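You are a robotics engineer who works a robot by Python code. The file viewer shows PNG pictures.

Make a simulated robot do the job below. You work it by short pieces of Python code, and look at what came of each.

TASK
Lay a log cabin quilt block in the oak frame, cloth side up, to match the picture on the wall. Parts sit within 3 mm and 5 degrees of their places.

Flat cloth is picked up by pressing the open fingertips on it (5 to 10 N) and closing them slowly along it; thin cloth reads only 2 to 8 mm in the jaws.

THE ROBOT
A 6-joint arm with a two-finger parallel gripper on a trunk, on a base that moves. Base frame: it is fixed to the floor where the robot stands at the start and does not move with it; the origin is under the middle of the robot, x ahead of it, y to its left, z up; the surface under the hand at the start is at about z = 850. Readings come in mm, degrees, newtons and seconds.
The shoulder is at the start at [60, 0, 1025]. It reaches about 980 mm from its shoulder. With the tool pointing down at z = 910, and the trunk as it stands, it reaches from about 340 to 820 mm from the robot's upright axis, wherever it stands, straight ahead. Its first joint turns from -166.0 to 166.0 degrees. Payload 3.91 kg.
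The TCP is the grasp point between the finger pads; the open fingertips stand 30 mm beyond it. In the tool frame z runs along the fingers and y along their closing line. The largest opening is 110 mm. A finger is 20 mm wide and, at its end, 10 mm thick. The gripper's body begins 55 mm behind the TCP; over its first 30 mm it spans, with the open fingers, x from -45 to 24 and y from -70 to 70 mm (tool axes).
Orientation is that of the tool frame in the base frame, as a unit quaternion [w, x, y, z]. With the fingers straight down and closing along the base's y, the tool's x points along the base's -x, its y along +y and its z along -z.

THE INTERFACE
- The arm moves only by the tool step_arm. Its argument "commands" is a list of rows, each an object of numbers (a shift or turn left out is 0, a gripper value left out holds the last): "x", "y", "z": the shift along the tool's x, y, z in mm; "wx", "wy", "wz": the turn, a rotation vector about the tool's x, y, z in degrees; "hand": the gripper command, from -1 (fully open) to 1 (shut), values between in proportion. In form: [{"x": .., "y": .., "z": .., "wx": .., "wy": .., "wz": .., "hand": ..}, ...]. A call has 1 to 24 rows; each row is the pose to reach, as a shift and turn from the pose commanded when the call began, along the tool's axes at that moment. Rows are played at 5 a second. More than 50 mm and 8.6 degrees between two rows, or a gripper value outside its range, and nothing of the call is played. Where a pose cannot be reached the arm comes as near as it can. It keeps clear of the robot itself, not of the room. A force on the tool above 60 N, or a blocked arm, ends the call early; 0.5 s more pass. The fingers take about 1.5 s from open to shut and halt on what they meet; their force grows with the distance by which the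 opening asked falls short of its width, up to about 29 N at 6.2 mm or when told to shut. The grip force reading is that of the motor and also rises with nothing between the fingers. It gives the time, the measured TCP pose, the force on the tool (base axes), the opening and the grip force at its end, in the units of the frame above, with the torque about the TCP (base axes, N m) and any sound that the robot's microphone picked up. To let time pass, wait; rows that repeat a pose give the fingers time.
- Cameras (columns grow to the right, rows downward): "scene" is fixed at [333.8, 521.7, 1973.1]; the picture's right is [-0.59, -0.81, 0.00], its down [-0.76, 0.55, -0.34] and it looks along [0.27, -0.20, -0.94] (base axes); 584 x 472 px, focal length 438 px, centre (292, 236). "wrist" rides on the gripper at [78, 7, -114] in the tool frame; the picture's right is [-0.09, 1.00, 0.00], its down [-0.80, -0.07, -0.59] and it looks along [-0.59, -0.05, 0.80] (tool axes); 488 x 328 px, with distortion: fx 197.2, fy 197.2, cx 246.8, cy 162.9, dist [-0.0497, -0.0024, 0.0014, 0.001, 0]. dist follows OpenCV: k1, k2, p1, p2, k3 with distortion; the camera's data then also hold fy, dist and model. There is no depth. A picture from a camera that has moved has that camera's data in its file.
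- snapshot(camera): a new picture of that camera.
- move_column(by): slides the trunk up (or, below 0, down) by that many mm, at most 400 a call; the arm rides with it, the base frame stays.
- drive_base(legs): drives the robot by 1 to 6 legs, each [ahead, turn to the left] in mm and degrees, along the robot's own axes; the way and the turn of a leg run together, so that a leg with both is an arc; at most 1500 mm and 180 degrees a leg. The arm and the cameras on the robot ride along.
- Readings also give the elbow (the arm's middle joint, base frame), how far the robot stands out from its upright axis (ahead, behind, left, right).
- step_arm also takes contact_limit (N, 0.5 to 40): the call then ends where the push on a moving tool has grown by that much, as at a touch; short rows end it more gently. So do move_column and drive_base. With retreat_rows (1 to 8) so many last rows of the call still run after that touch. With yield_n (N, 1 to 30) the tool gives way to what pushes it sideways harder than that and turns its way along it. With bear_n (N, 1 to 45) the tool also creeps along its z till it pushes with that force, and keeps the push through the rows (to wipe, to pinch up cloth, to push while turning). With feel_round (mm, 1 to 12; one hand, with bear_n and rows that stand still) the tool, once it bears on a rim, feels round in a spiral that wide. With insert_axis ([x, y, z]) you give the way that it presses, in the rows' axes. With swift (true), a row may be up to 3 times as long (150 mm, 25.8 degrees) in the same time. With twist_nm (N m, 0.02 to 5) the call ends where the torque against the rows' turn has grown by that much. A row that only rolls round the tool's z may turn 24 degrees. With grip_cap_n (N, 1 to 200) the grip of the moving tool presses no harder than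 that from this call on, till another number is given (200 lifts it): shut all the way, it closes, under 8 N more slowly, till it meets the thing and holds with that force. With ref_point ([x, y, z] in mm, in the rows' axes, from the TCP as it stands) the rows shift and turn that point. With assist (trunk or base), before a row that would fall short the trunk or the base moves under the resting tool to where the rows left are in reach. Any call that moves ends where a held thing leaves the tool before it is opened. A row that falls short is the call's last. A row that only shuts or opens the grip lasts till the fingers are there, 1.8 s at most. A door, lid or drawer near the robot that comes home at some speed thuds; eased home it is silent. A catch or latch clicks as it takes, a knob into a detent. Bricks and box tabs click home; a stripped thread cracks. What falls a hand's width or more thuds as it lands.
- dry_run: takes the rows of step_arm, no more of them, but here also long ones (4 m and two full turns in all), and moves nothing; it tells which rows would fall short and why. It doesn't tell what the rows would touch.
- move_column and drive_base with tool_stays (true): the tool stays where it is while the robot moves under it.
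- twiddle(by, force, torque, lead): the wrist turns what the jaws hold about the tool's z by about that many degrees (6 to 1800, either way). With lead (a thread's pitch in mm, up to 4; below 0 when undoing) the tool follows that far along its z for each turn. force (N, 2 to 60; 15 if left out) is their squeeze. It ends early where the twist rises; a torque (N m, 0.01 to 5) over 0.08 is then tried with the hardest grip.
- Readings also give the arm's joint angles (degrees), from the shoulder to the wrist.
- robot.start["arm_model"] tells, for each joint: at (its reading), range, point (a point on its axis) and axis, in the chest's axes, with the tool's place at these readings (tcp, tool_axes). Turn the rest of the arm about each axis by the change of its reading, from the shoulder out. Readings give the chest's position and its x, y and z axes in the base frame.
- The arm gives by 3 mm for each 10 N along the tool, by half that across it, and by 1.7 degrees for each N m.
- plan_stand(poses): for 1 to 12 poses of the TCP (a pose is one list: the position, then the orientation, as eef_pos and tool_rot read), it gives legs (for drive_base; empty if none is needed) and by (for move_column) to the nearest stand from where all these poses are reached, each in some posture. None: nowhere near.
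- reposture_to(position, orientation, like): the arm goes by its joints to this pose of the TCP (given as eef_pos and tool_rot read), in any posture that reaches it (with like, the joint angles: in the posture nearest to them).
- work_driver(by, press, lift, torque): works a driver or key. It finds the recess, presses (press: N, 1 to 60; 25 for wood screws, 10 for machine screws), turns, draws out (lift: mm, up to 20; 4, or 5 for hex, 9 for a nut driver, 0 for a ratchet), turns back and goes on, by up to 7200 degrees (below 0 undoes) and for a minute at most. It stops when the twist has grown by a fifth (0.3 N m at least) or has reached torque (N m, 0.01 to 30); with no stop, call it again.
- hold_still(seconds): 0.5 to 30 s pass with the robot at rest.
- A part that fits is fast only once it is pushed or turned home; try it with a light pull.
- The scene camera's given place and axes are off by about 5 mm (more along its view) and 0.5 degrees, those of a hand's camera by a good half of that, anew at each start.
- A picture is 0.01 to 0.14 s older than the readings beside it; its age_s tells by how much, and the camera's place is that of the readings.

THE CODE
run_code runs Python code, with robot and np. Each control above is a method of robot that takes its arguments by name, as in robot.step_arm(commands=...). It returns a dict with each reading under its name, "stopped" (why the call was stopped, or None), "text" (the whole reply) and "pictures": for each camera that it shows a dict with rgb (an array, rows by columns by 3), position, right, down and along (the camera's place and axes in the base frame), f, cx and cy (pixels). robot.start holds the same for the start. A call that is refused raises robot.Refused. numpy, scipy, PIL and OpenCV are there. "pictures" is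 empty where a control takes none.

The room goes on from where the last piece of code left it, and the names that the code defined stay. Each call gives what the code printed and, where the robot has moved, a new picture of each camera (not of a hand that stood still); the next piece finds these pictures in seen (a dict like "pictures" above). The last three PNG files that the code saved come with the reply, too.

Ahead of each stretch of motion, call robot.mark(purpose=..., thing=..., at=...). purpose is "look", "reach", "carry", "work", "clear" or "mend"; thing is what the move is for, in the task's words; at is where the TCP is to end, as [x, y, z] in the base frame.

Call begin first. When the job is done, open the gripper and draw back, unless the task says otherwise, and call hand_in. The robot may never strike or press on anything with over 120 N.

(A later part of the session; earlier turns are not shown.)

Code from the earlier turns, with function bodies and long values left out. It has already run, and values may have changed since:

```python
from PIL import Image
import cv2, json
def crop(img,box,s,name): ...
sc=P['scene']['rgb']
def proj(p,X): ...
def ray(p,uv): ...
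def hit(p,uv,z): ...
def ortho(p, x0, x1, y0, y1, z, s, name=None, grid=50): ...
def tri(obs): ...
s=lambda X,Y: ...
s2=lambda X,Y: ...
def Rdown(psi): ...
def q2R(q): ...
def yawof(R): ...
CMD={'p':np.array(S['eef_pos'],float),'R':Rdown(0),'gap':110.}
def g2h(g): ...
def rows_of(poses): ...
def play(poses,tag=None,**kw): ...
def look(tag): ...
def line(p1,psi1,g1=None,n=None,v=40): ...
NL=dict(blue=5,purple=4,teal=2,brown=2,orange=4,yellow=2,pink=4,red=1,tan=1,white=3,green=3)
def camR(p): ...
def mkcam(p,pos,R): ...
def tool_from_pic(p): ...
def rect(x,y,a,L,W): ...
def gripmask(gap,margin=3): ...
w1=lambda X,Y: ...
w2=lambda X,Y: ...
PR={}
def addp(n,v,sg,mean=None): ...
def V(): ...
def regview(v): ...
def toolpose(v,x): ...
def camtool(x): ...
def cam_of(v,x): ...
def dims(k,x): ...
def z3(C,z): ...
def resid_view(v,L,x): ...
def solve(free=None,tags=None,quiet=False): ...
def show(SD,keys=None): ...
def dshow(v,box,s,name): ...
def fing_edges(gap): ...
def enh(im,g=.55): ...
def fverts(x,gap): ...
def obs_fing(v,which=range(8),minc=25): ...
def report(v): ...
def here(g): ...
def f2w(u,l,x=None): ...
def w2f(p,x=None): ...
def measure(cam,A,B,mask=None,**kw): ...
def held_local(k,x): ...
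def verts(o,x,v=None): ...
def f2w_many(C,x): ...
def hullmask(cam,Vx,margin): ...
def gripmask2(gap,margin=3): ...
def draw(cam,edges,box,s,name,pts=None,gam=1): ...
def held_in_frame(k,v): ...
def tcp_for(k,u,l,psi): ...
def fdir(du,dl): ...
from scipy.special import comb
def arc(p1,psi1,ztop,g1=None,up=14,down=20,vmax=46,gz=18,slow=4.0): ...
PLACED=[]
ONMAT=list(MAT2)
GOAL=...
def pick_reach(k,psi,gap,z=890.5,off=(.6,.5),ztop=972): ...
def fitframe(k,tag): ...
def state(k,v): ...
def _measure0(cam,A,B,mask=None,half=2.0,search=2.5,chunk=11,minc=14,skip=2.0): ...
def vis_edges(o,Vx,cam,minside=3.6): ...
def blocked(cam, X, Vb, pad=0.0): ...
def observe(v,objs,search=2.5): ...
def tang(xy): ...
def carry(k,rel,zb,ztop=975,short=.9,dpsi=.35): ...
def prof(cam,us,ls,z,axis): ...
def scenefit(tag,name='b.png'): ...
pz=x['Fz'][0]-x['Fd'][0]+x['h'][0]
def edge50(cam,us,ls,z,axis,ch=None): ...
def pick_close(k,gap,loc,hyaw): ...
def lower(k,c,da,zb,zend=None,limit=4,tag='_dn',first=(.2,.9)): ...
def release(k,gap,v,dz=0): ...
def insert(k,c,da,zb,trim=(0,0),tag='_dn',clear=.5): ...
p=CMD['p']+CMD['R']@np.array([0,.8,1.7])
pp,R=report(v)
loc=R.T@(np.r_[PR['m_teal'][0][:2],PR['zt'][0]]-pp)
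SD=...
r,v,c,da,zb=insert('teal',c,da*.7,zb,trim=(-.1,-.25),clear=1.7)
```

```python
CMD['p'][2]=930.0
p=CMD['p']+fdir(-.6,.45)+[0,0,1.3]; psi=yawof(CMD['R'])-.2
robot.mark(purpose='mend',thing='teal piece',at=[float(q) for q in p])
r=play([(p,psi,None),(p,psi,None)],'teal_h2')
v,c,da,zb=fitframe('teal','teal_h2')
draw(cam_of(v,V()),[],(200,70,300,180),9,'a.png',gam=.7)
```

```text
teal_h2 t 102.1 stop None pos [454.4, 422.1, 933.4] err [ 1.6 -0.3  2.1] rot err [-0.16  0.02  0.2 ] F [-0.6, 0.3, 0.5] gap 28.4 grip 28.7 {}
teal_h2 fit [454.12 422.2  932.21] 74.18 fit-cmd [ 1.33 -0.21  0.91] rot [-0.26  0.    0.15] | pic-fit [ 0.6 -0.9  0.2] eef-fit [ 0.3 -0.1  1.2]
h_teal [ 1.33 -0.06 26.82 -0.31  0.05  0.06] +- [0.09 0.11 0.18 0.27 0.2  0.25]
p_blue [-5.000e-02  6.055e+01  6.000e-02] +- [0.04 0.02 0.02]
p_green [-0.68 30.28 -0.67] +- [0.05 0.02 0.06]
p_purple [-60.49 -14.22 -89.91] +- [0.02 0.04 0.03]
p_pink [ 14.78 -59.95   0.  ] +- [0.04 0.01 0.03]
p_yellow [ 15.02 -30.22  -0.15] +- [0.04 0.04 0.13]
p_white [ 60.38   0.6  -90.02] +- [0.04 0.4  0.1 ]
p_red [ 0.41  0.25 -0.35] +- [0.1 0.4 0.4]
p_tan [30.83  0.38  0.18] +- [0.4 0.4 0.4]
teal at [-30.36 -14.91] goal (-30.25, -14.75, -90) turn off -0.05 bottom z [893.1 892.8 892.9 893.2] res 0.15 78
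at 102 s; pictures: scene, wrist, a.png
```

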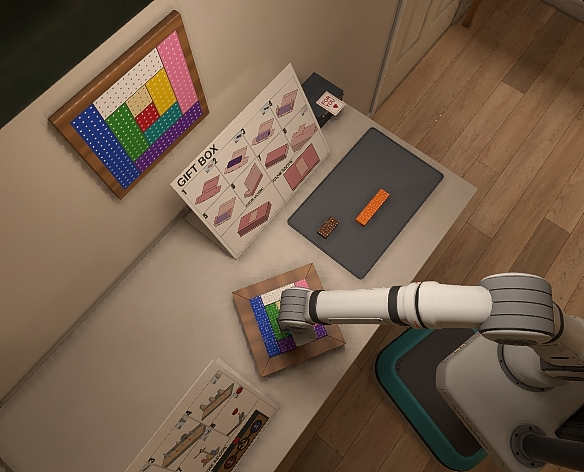

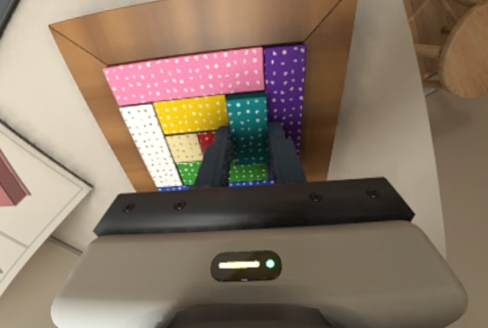

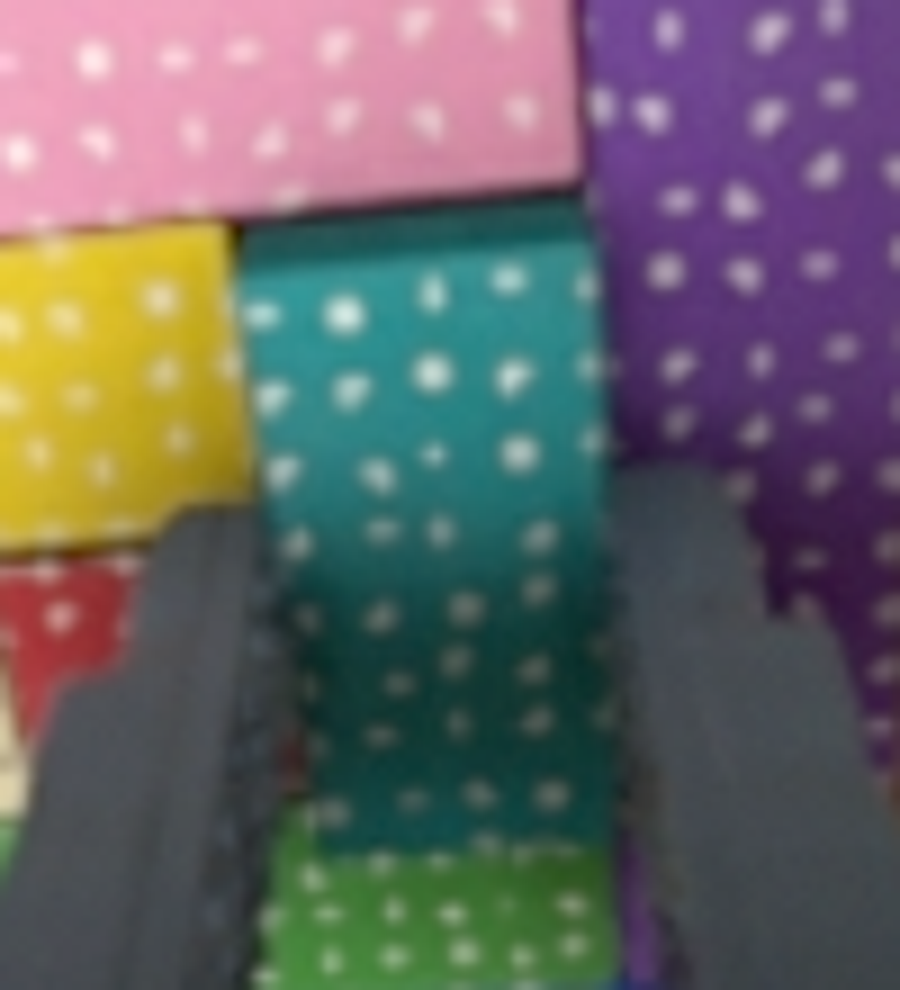

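```python
r,v,c,da,zb=insert('teal',np.array(GOAL['teal'][:2]),0,zb,tag='2_dn',clear=1.5)
draw(cam_of(v,V()),[],(150,20,330,190),6.5,'a.png',gam=.7)
```

```text
teal2_dn t 103.9 stop None pos [455.3, 421.7, 923.0] err [ 2.5 -0.7  0.2] rot err [-0.16  0.02  0.2 ] F [0.3, -0.4, 0.2] gap 28.4 grip 28.3 {}
rows 7 H 8.522244471452495
teal2_dn fit [454.2  422.19 923.48] 74.14 fit-cmd [ 1.41 -0.22  0.7 ] rot [-0.3  -0.04  0.11] | pic-fit [-0.1 -0.8 -0.2] eef-fit [ 1.1 -0.5 -0.5]
h_teal [ 1.33 -0.06 26.82 -0.31  0.05  0.06] +- [0.09 0.11 0.18 0.27 0.2  0.25]
p_blue [-5.000e-02  6.055e+01  6.000e-02] +- [0.04 0.02 0.02]
p_green [-0.68 30.28 -0.67] +- [0.05 0.02 0.06]
p_purple [-60.49 -14.22 -89.91] +- [0.02 0.03 0.03]
p_pink [ 1.478e+01 -5.996e+01  1.000e-02] +- [0.03 0.01 0.02]
p_yellow [ 15.02 -30.22  -0.15] +- [0.04 0.04 0.13]
p_white [ 60.41   0.61 -89.99] +- [0.04 0.4  0.1 ]
p_red [ 0.41  0.25 -0.35] +- [0.1 0.4 0.4]
p_tan [30.83  0.38  0.18] +- [0.4 0.4 0.4]
teal at [-30.25 -14.92] goal (-30.25, -14.75, -90) turn off -0.1 bottom z [884.4 884.1 884.1 884.5] res 0.17 71
tips over neighbours 1.292255334442416
at 104 s; pictures: scene, wrist, a.png
```

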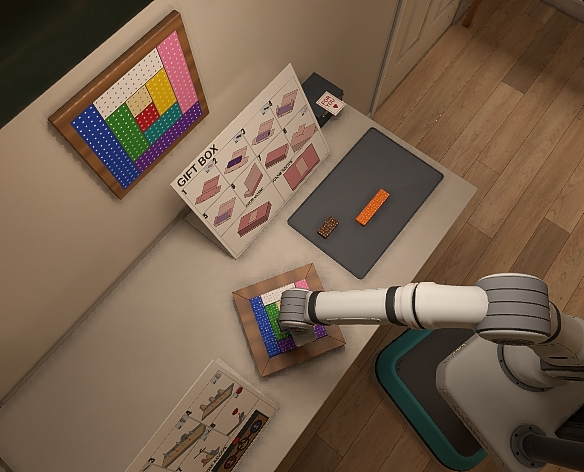

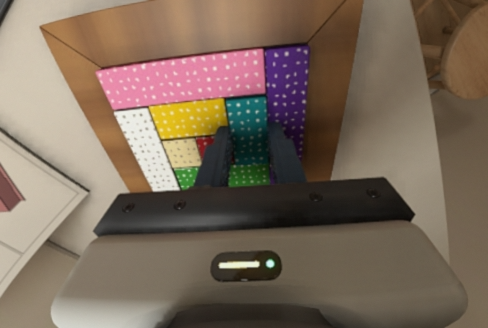

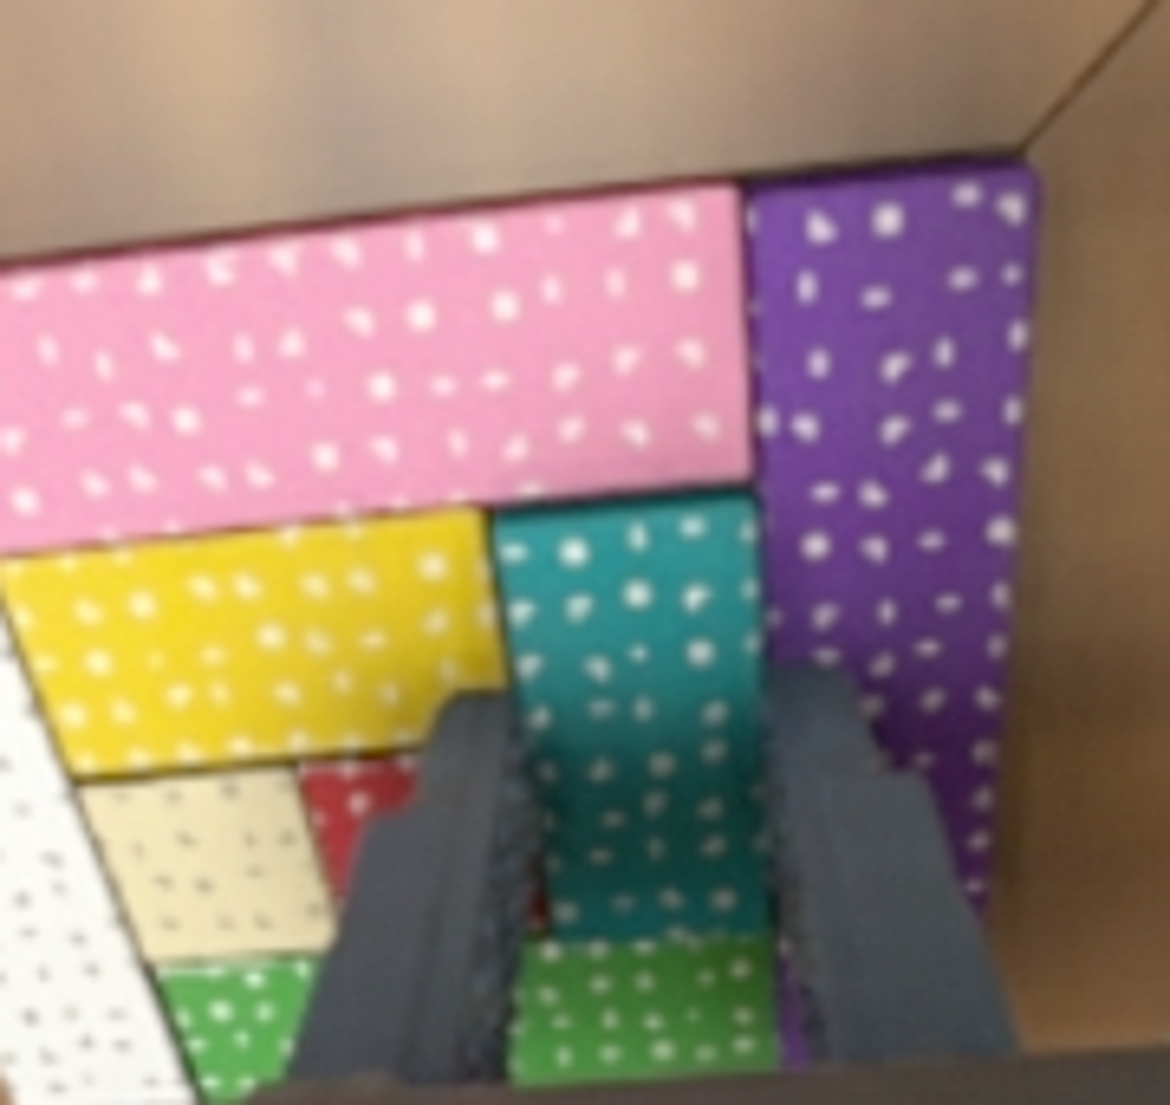

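```python
w=release('teal',34,v,dz=.4)
draw(cam_of(w,V()),[],(150,20,330,190),6.5,'a.png',gam=.7)
dshow(w,(150,20,330,190),6.5,'b.png')
```

```text
teal_open t 104.8 stop None pos [455.1, 422.6, 924.3] err [2.3 0.2 1.1] rot err [-0.16  0.02  0.2 ] F [-0.1, 0.0, 1.1] gap 33.4 grip 0.1 {}
{'teal_open': (70, 0.17)}
held at [-30.25 -14.92] -90.1
p_teal [-30.25 -14.92 -90.1 ] +- [0.4 0.4 0.4]
teal_open fit [454.41 422.33 924.4 ] 74.14 fit-cmd [ 1.62 -0.09  1.22] rot [-0.29 -0.02  0.11] | pic-fit [ 0.4 -0.5 -0.1] eef-fit [ 0.7  0.3 -0.1]
at 105 s; pictures: scene, wrist, a.png, b.png
```

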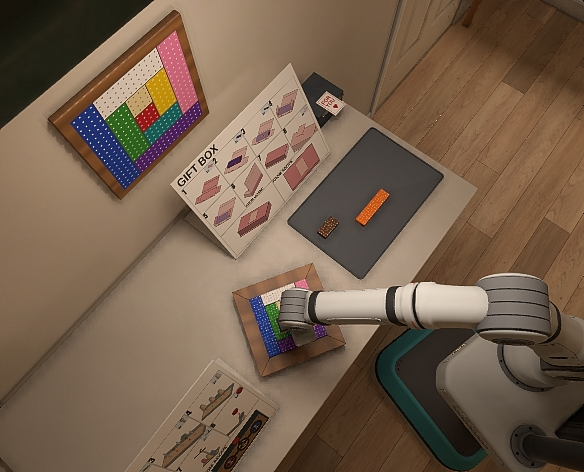

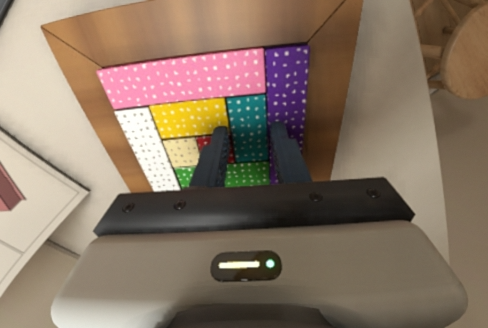

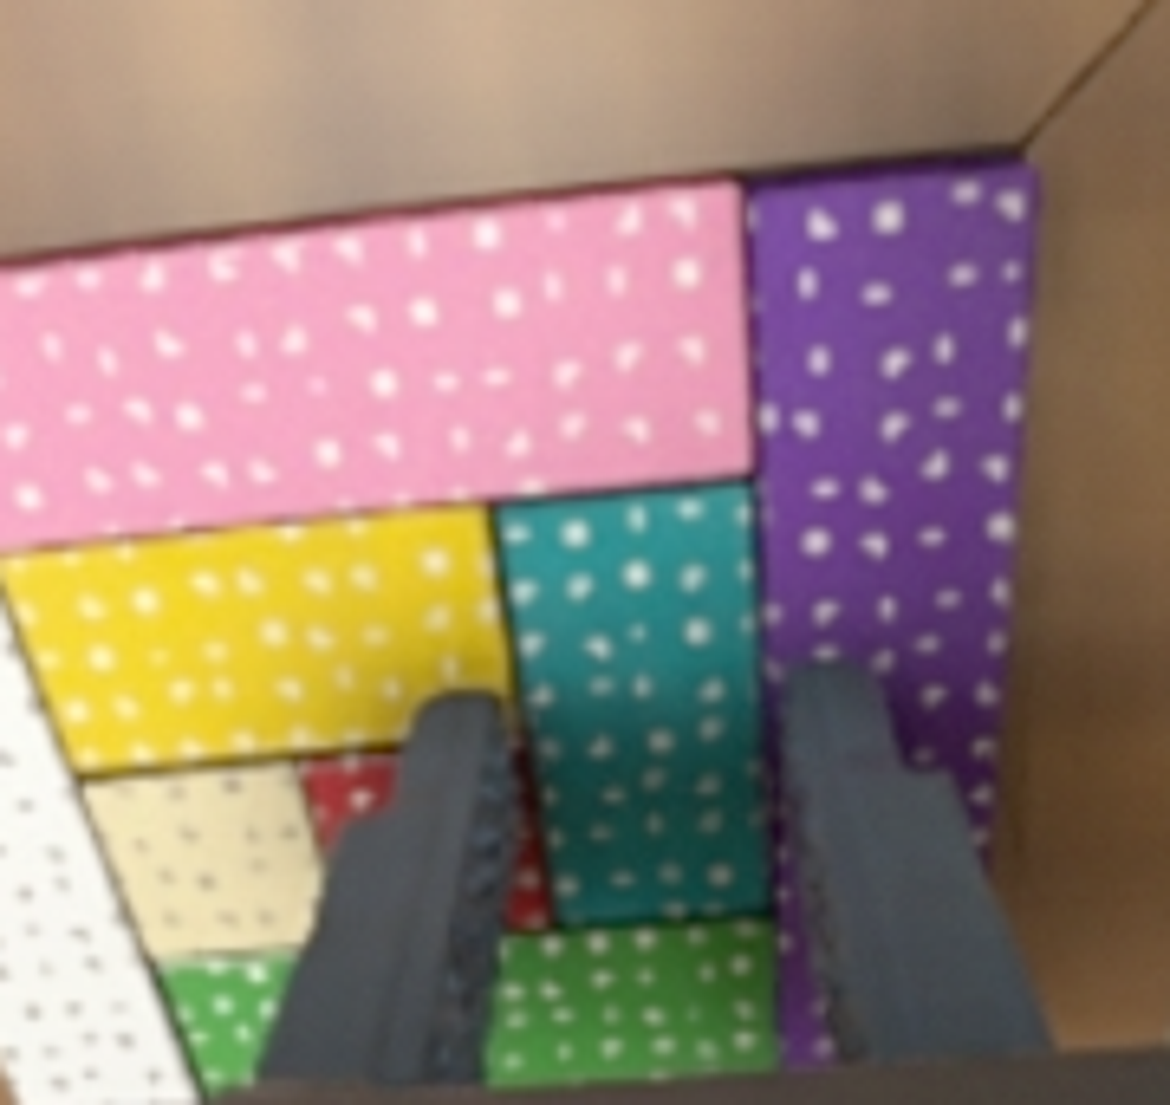

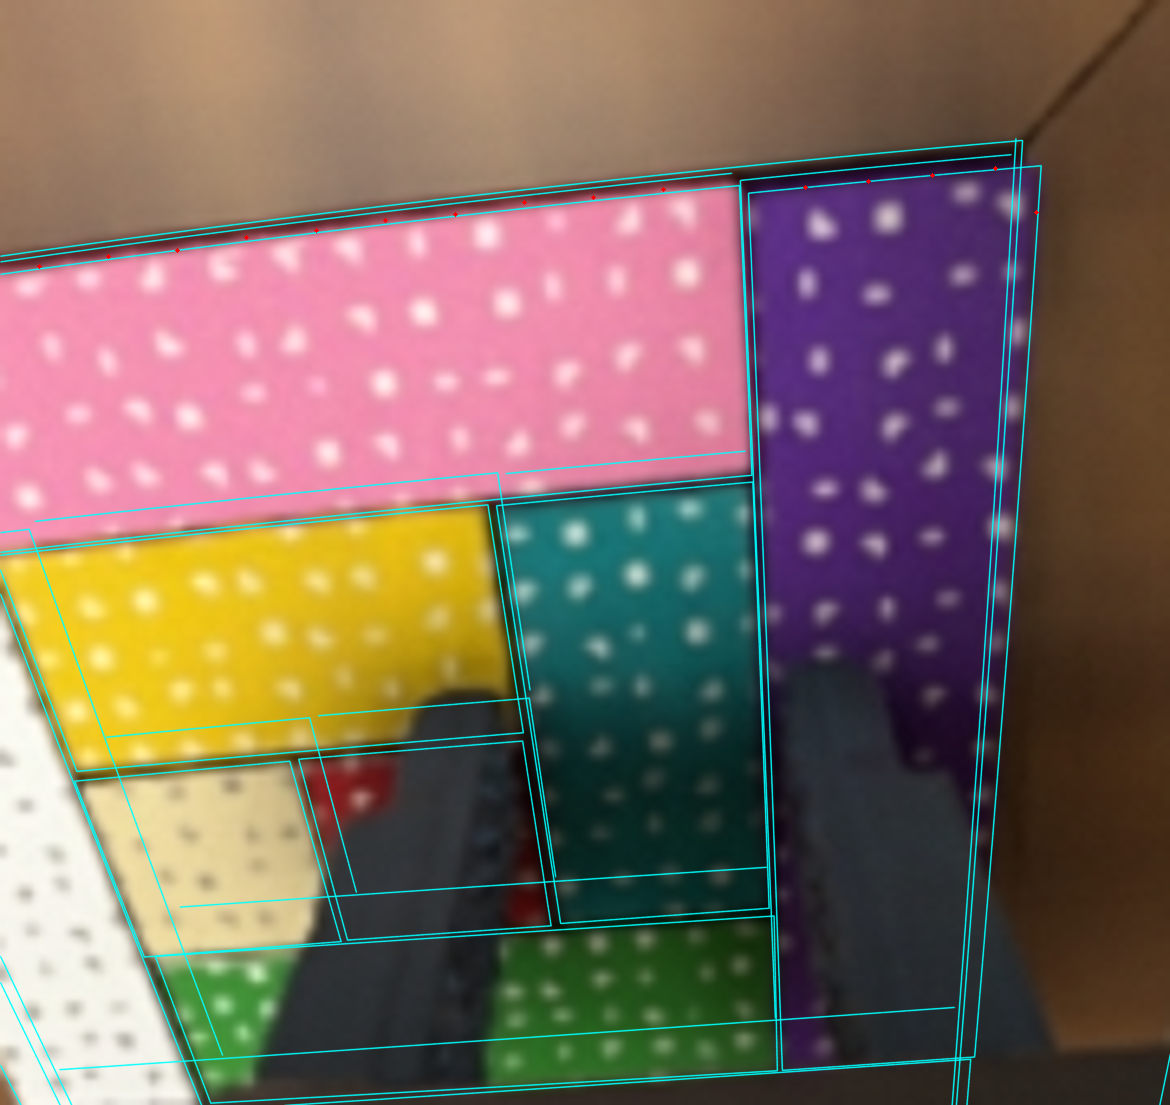

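```python
p0=CMD['p'].copy(); p1=np.array([458,345,1055.]); psi=yawof(CMD['R']); C=np.array([p0,p0+[0,0,70],p1-[0,-25,25],p1]); po=[]
for i in range(1,9):
    t=i/8; s_=t*t*(3-2*t); p=sum(comb(3,k)*s_**k*(1-s_)**(3-k)*C[k] for k in range(4)); po.append((p,psi,110 if i>1 else None))
robot.mark(purpose='clear',thing='quilt block',at=[float(q) for q in p1])
r=play(po,'end'); v=look('end'); regview(v)
for se in(3,2.5): observe(v,PLACED+['Fi','Fo'],se); solve(['v_end'],['end'])
sv=dict(tag='scene9',pic=robot.snapshot(camera='scene')['pictures']['scene'])
def top(cam,s=4,ext=90):
    x=V(); g=ext-(np.arange(2*ext*s)+.5)/s; Ug,Lg=np.meshgrid(g,g,indexing='ij'); uv=(proj(cam,z3(f2w_many(np.c_[Ug.ravel(),Lg.ravel()],x),pz))-.5).reshape(len(g),len(g),2).astype(np.float32)
    im=cv2.remap(cam['rgb'],uv[...,0],uv[...,1],cv2.INTER_CUBIC)
    for k,(u,l,a) in dict(blue=(0,60,0),purple=(-60,-15,90),green=(0,30,0),teal=(-30,-15,90),red=(0,0,0),tan=(30,0,0),yellow=(15,-30,0),white=(60,0,90),pink=(15,-60,0)).items():
        for q in rect(u,l,a,30*NL[k],30): cv2.drawMarker(im,(int((ext-q[1])*s),int((ext-q[0])*s)),(0,255,255),cv2.MARKER_CROSS,24,1)
    return im
Image.fromarray(np.hstack([top(cam_of(v,V())),top(cam_of(sv,V()))])).save('a.png')
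for k in PLACED: print(k,PR[k][0].round(1))
d=np.abs(sv['pic']['rgb'].astype(int)-sc.astype(int)).max(2); Image.fromarray(np.uint8(np.clip(d*3,0,255))).resize((1168,944)).save('b.png')
```

```text
end t 106.8 stop None pos [460.6, 344.2, 1059.1] err [ 2.6 -0.8  4.1] rot err [-0.07  0.09  0.2 ] F [-0.2, -0.7, 0.3] gap 109.3 grip 0.0 {}
{'end': (41, 0.16)}
{'end': (42, 0.14)}
p_blue [-0.  60.6  0.1]
p_green [-0.7 30.3 -0.7]
p_purple [-60.5 -14.2 -89.9]
p_pink [ 14.8 -60.    0. ]
p_yellow [ 15.  -30.2  -0.1]
p_white [ 60.4   0.6 -90. ]
p_red [ 0.4  0.2 -0.3]
p_tan [30.8  0.4  0.2]
p_teal [-30.2 -14.9 -90.1]
at 107 s; pictures: scene, wrist, a.png, b.png
```

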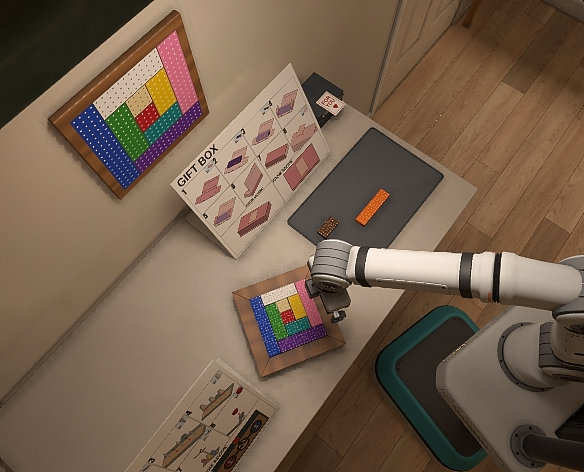

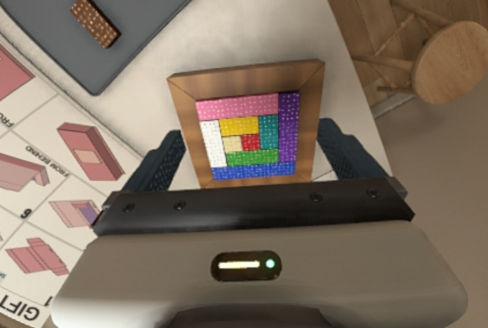

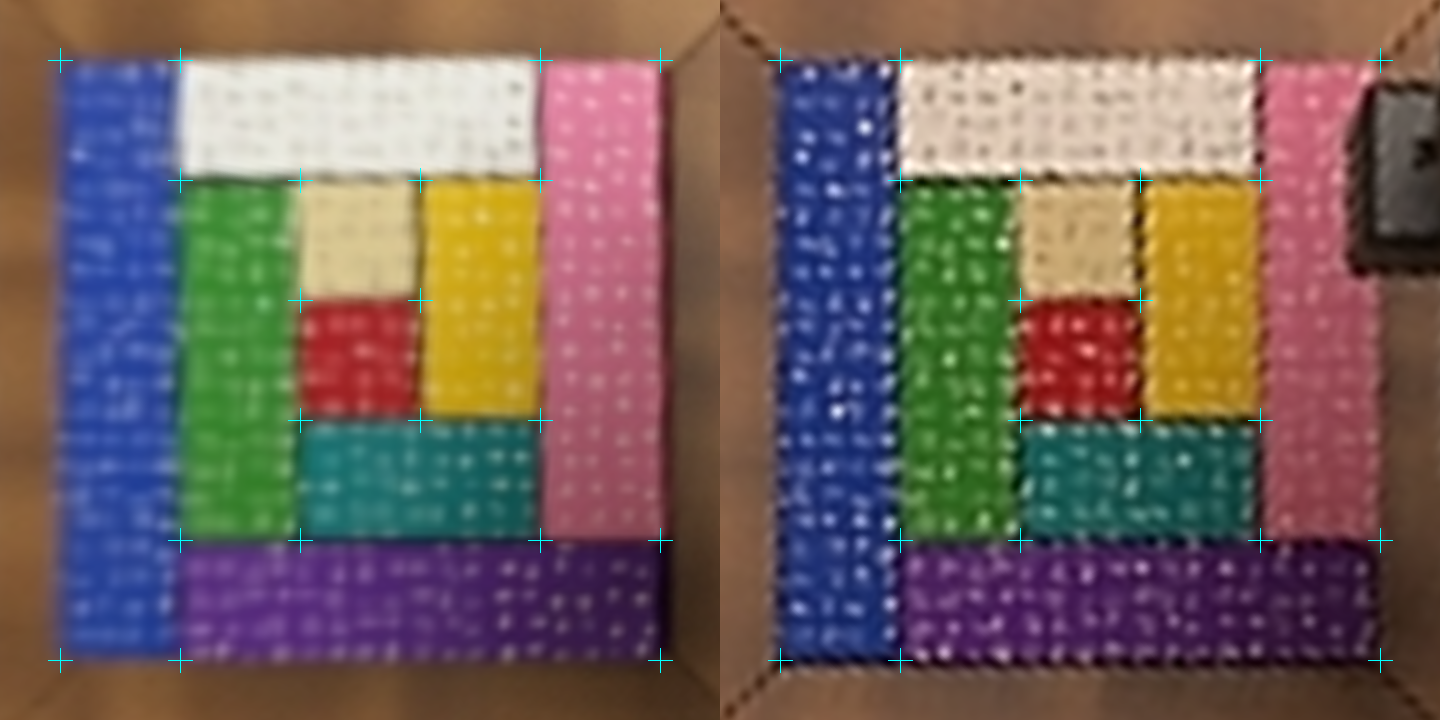

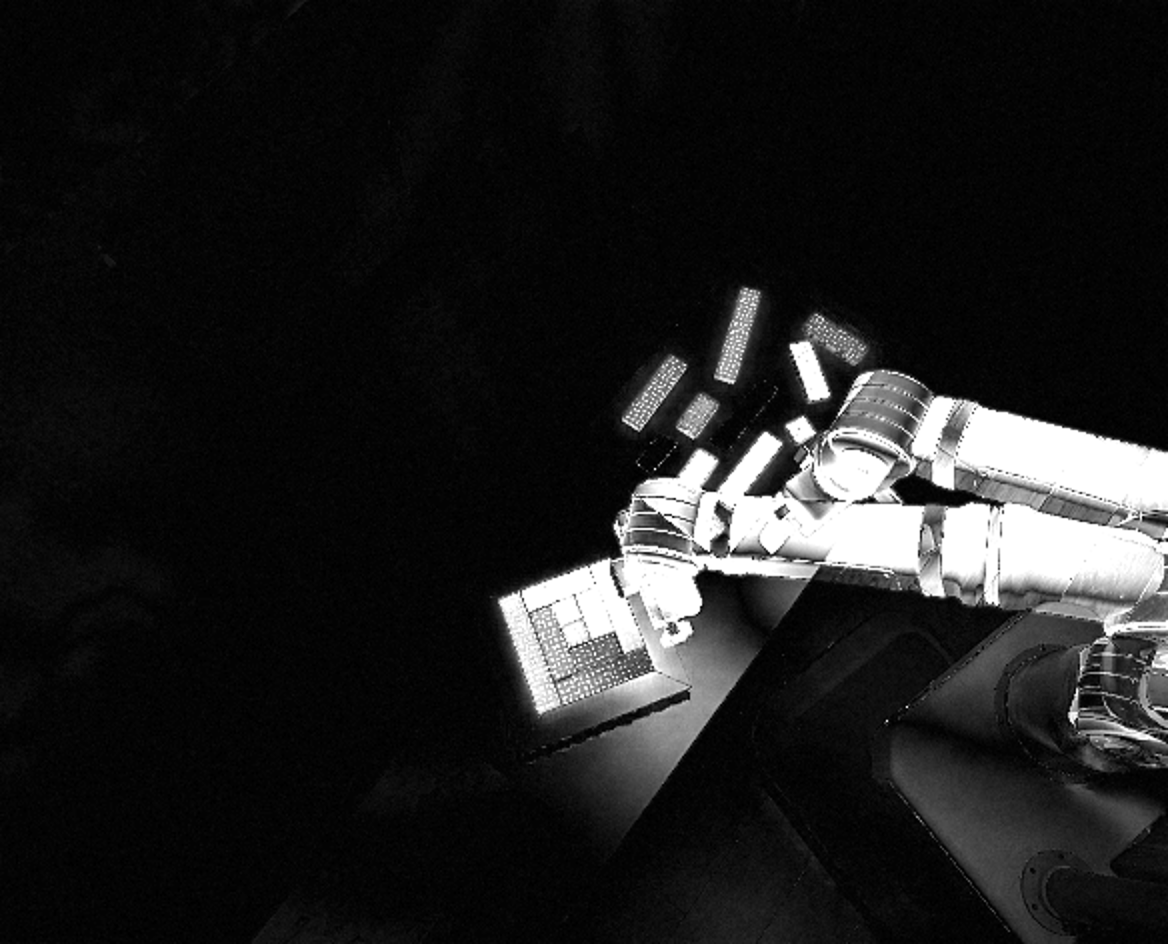

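Request:
hand_in()

```text
Handed in.
```

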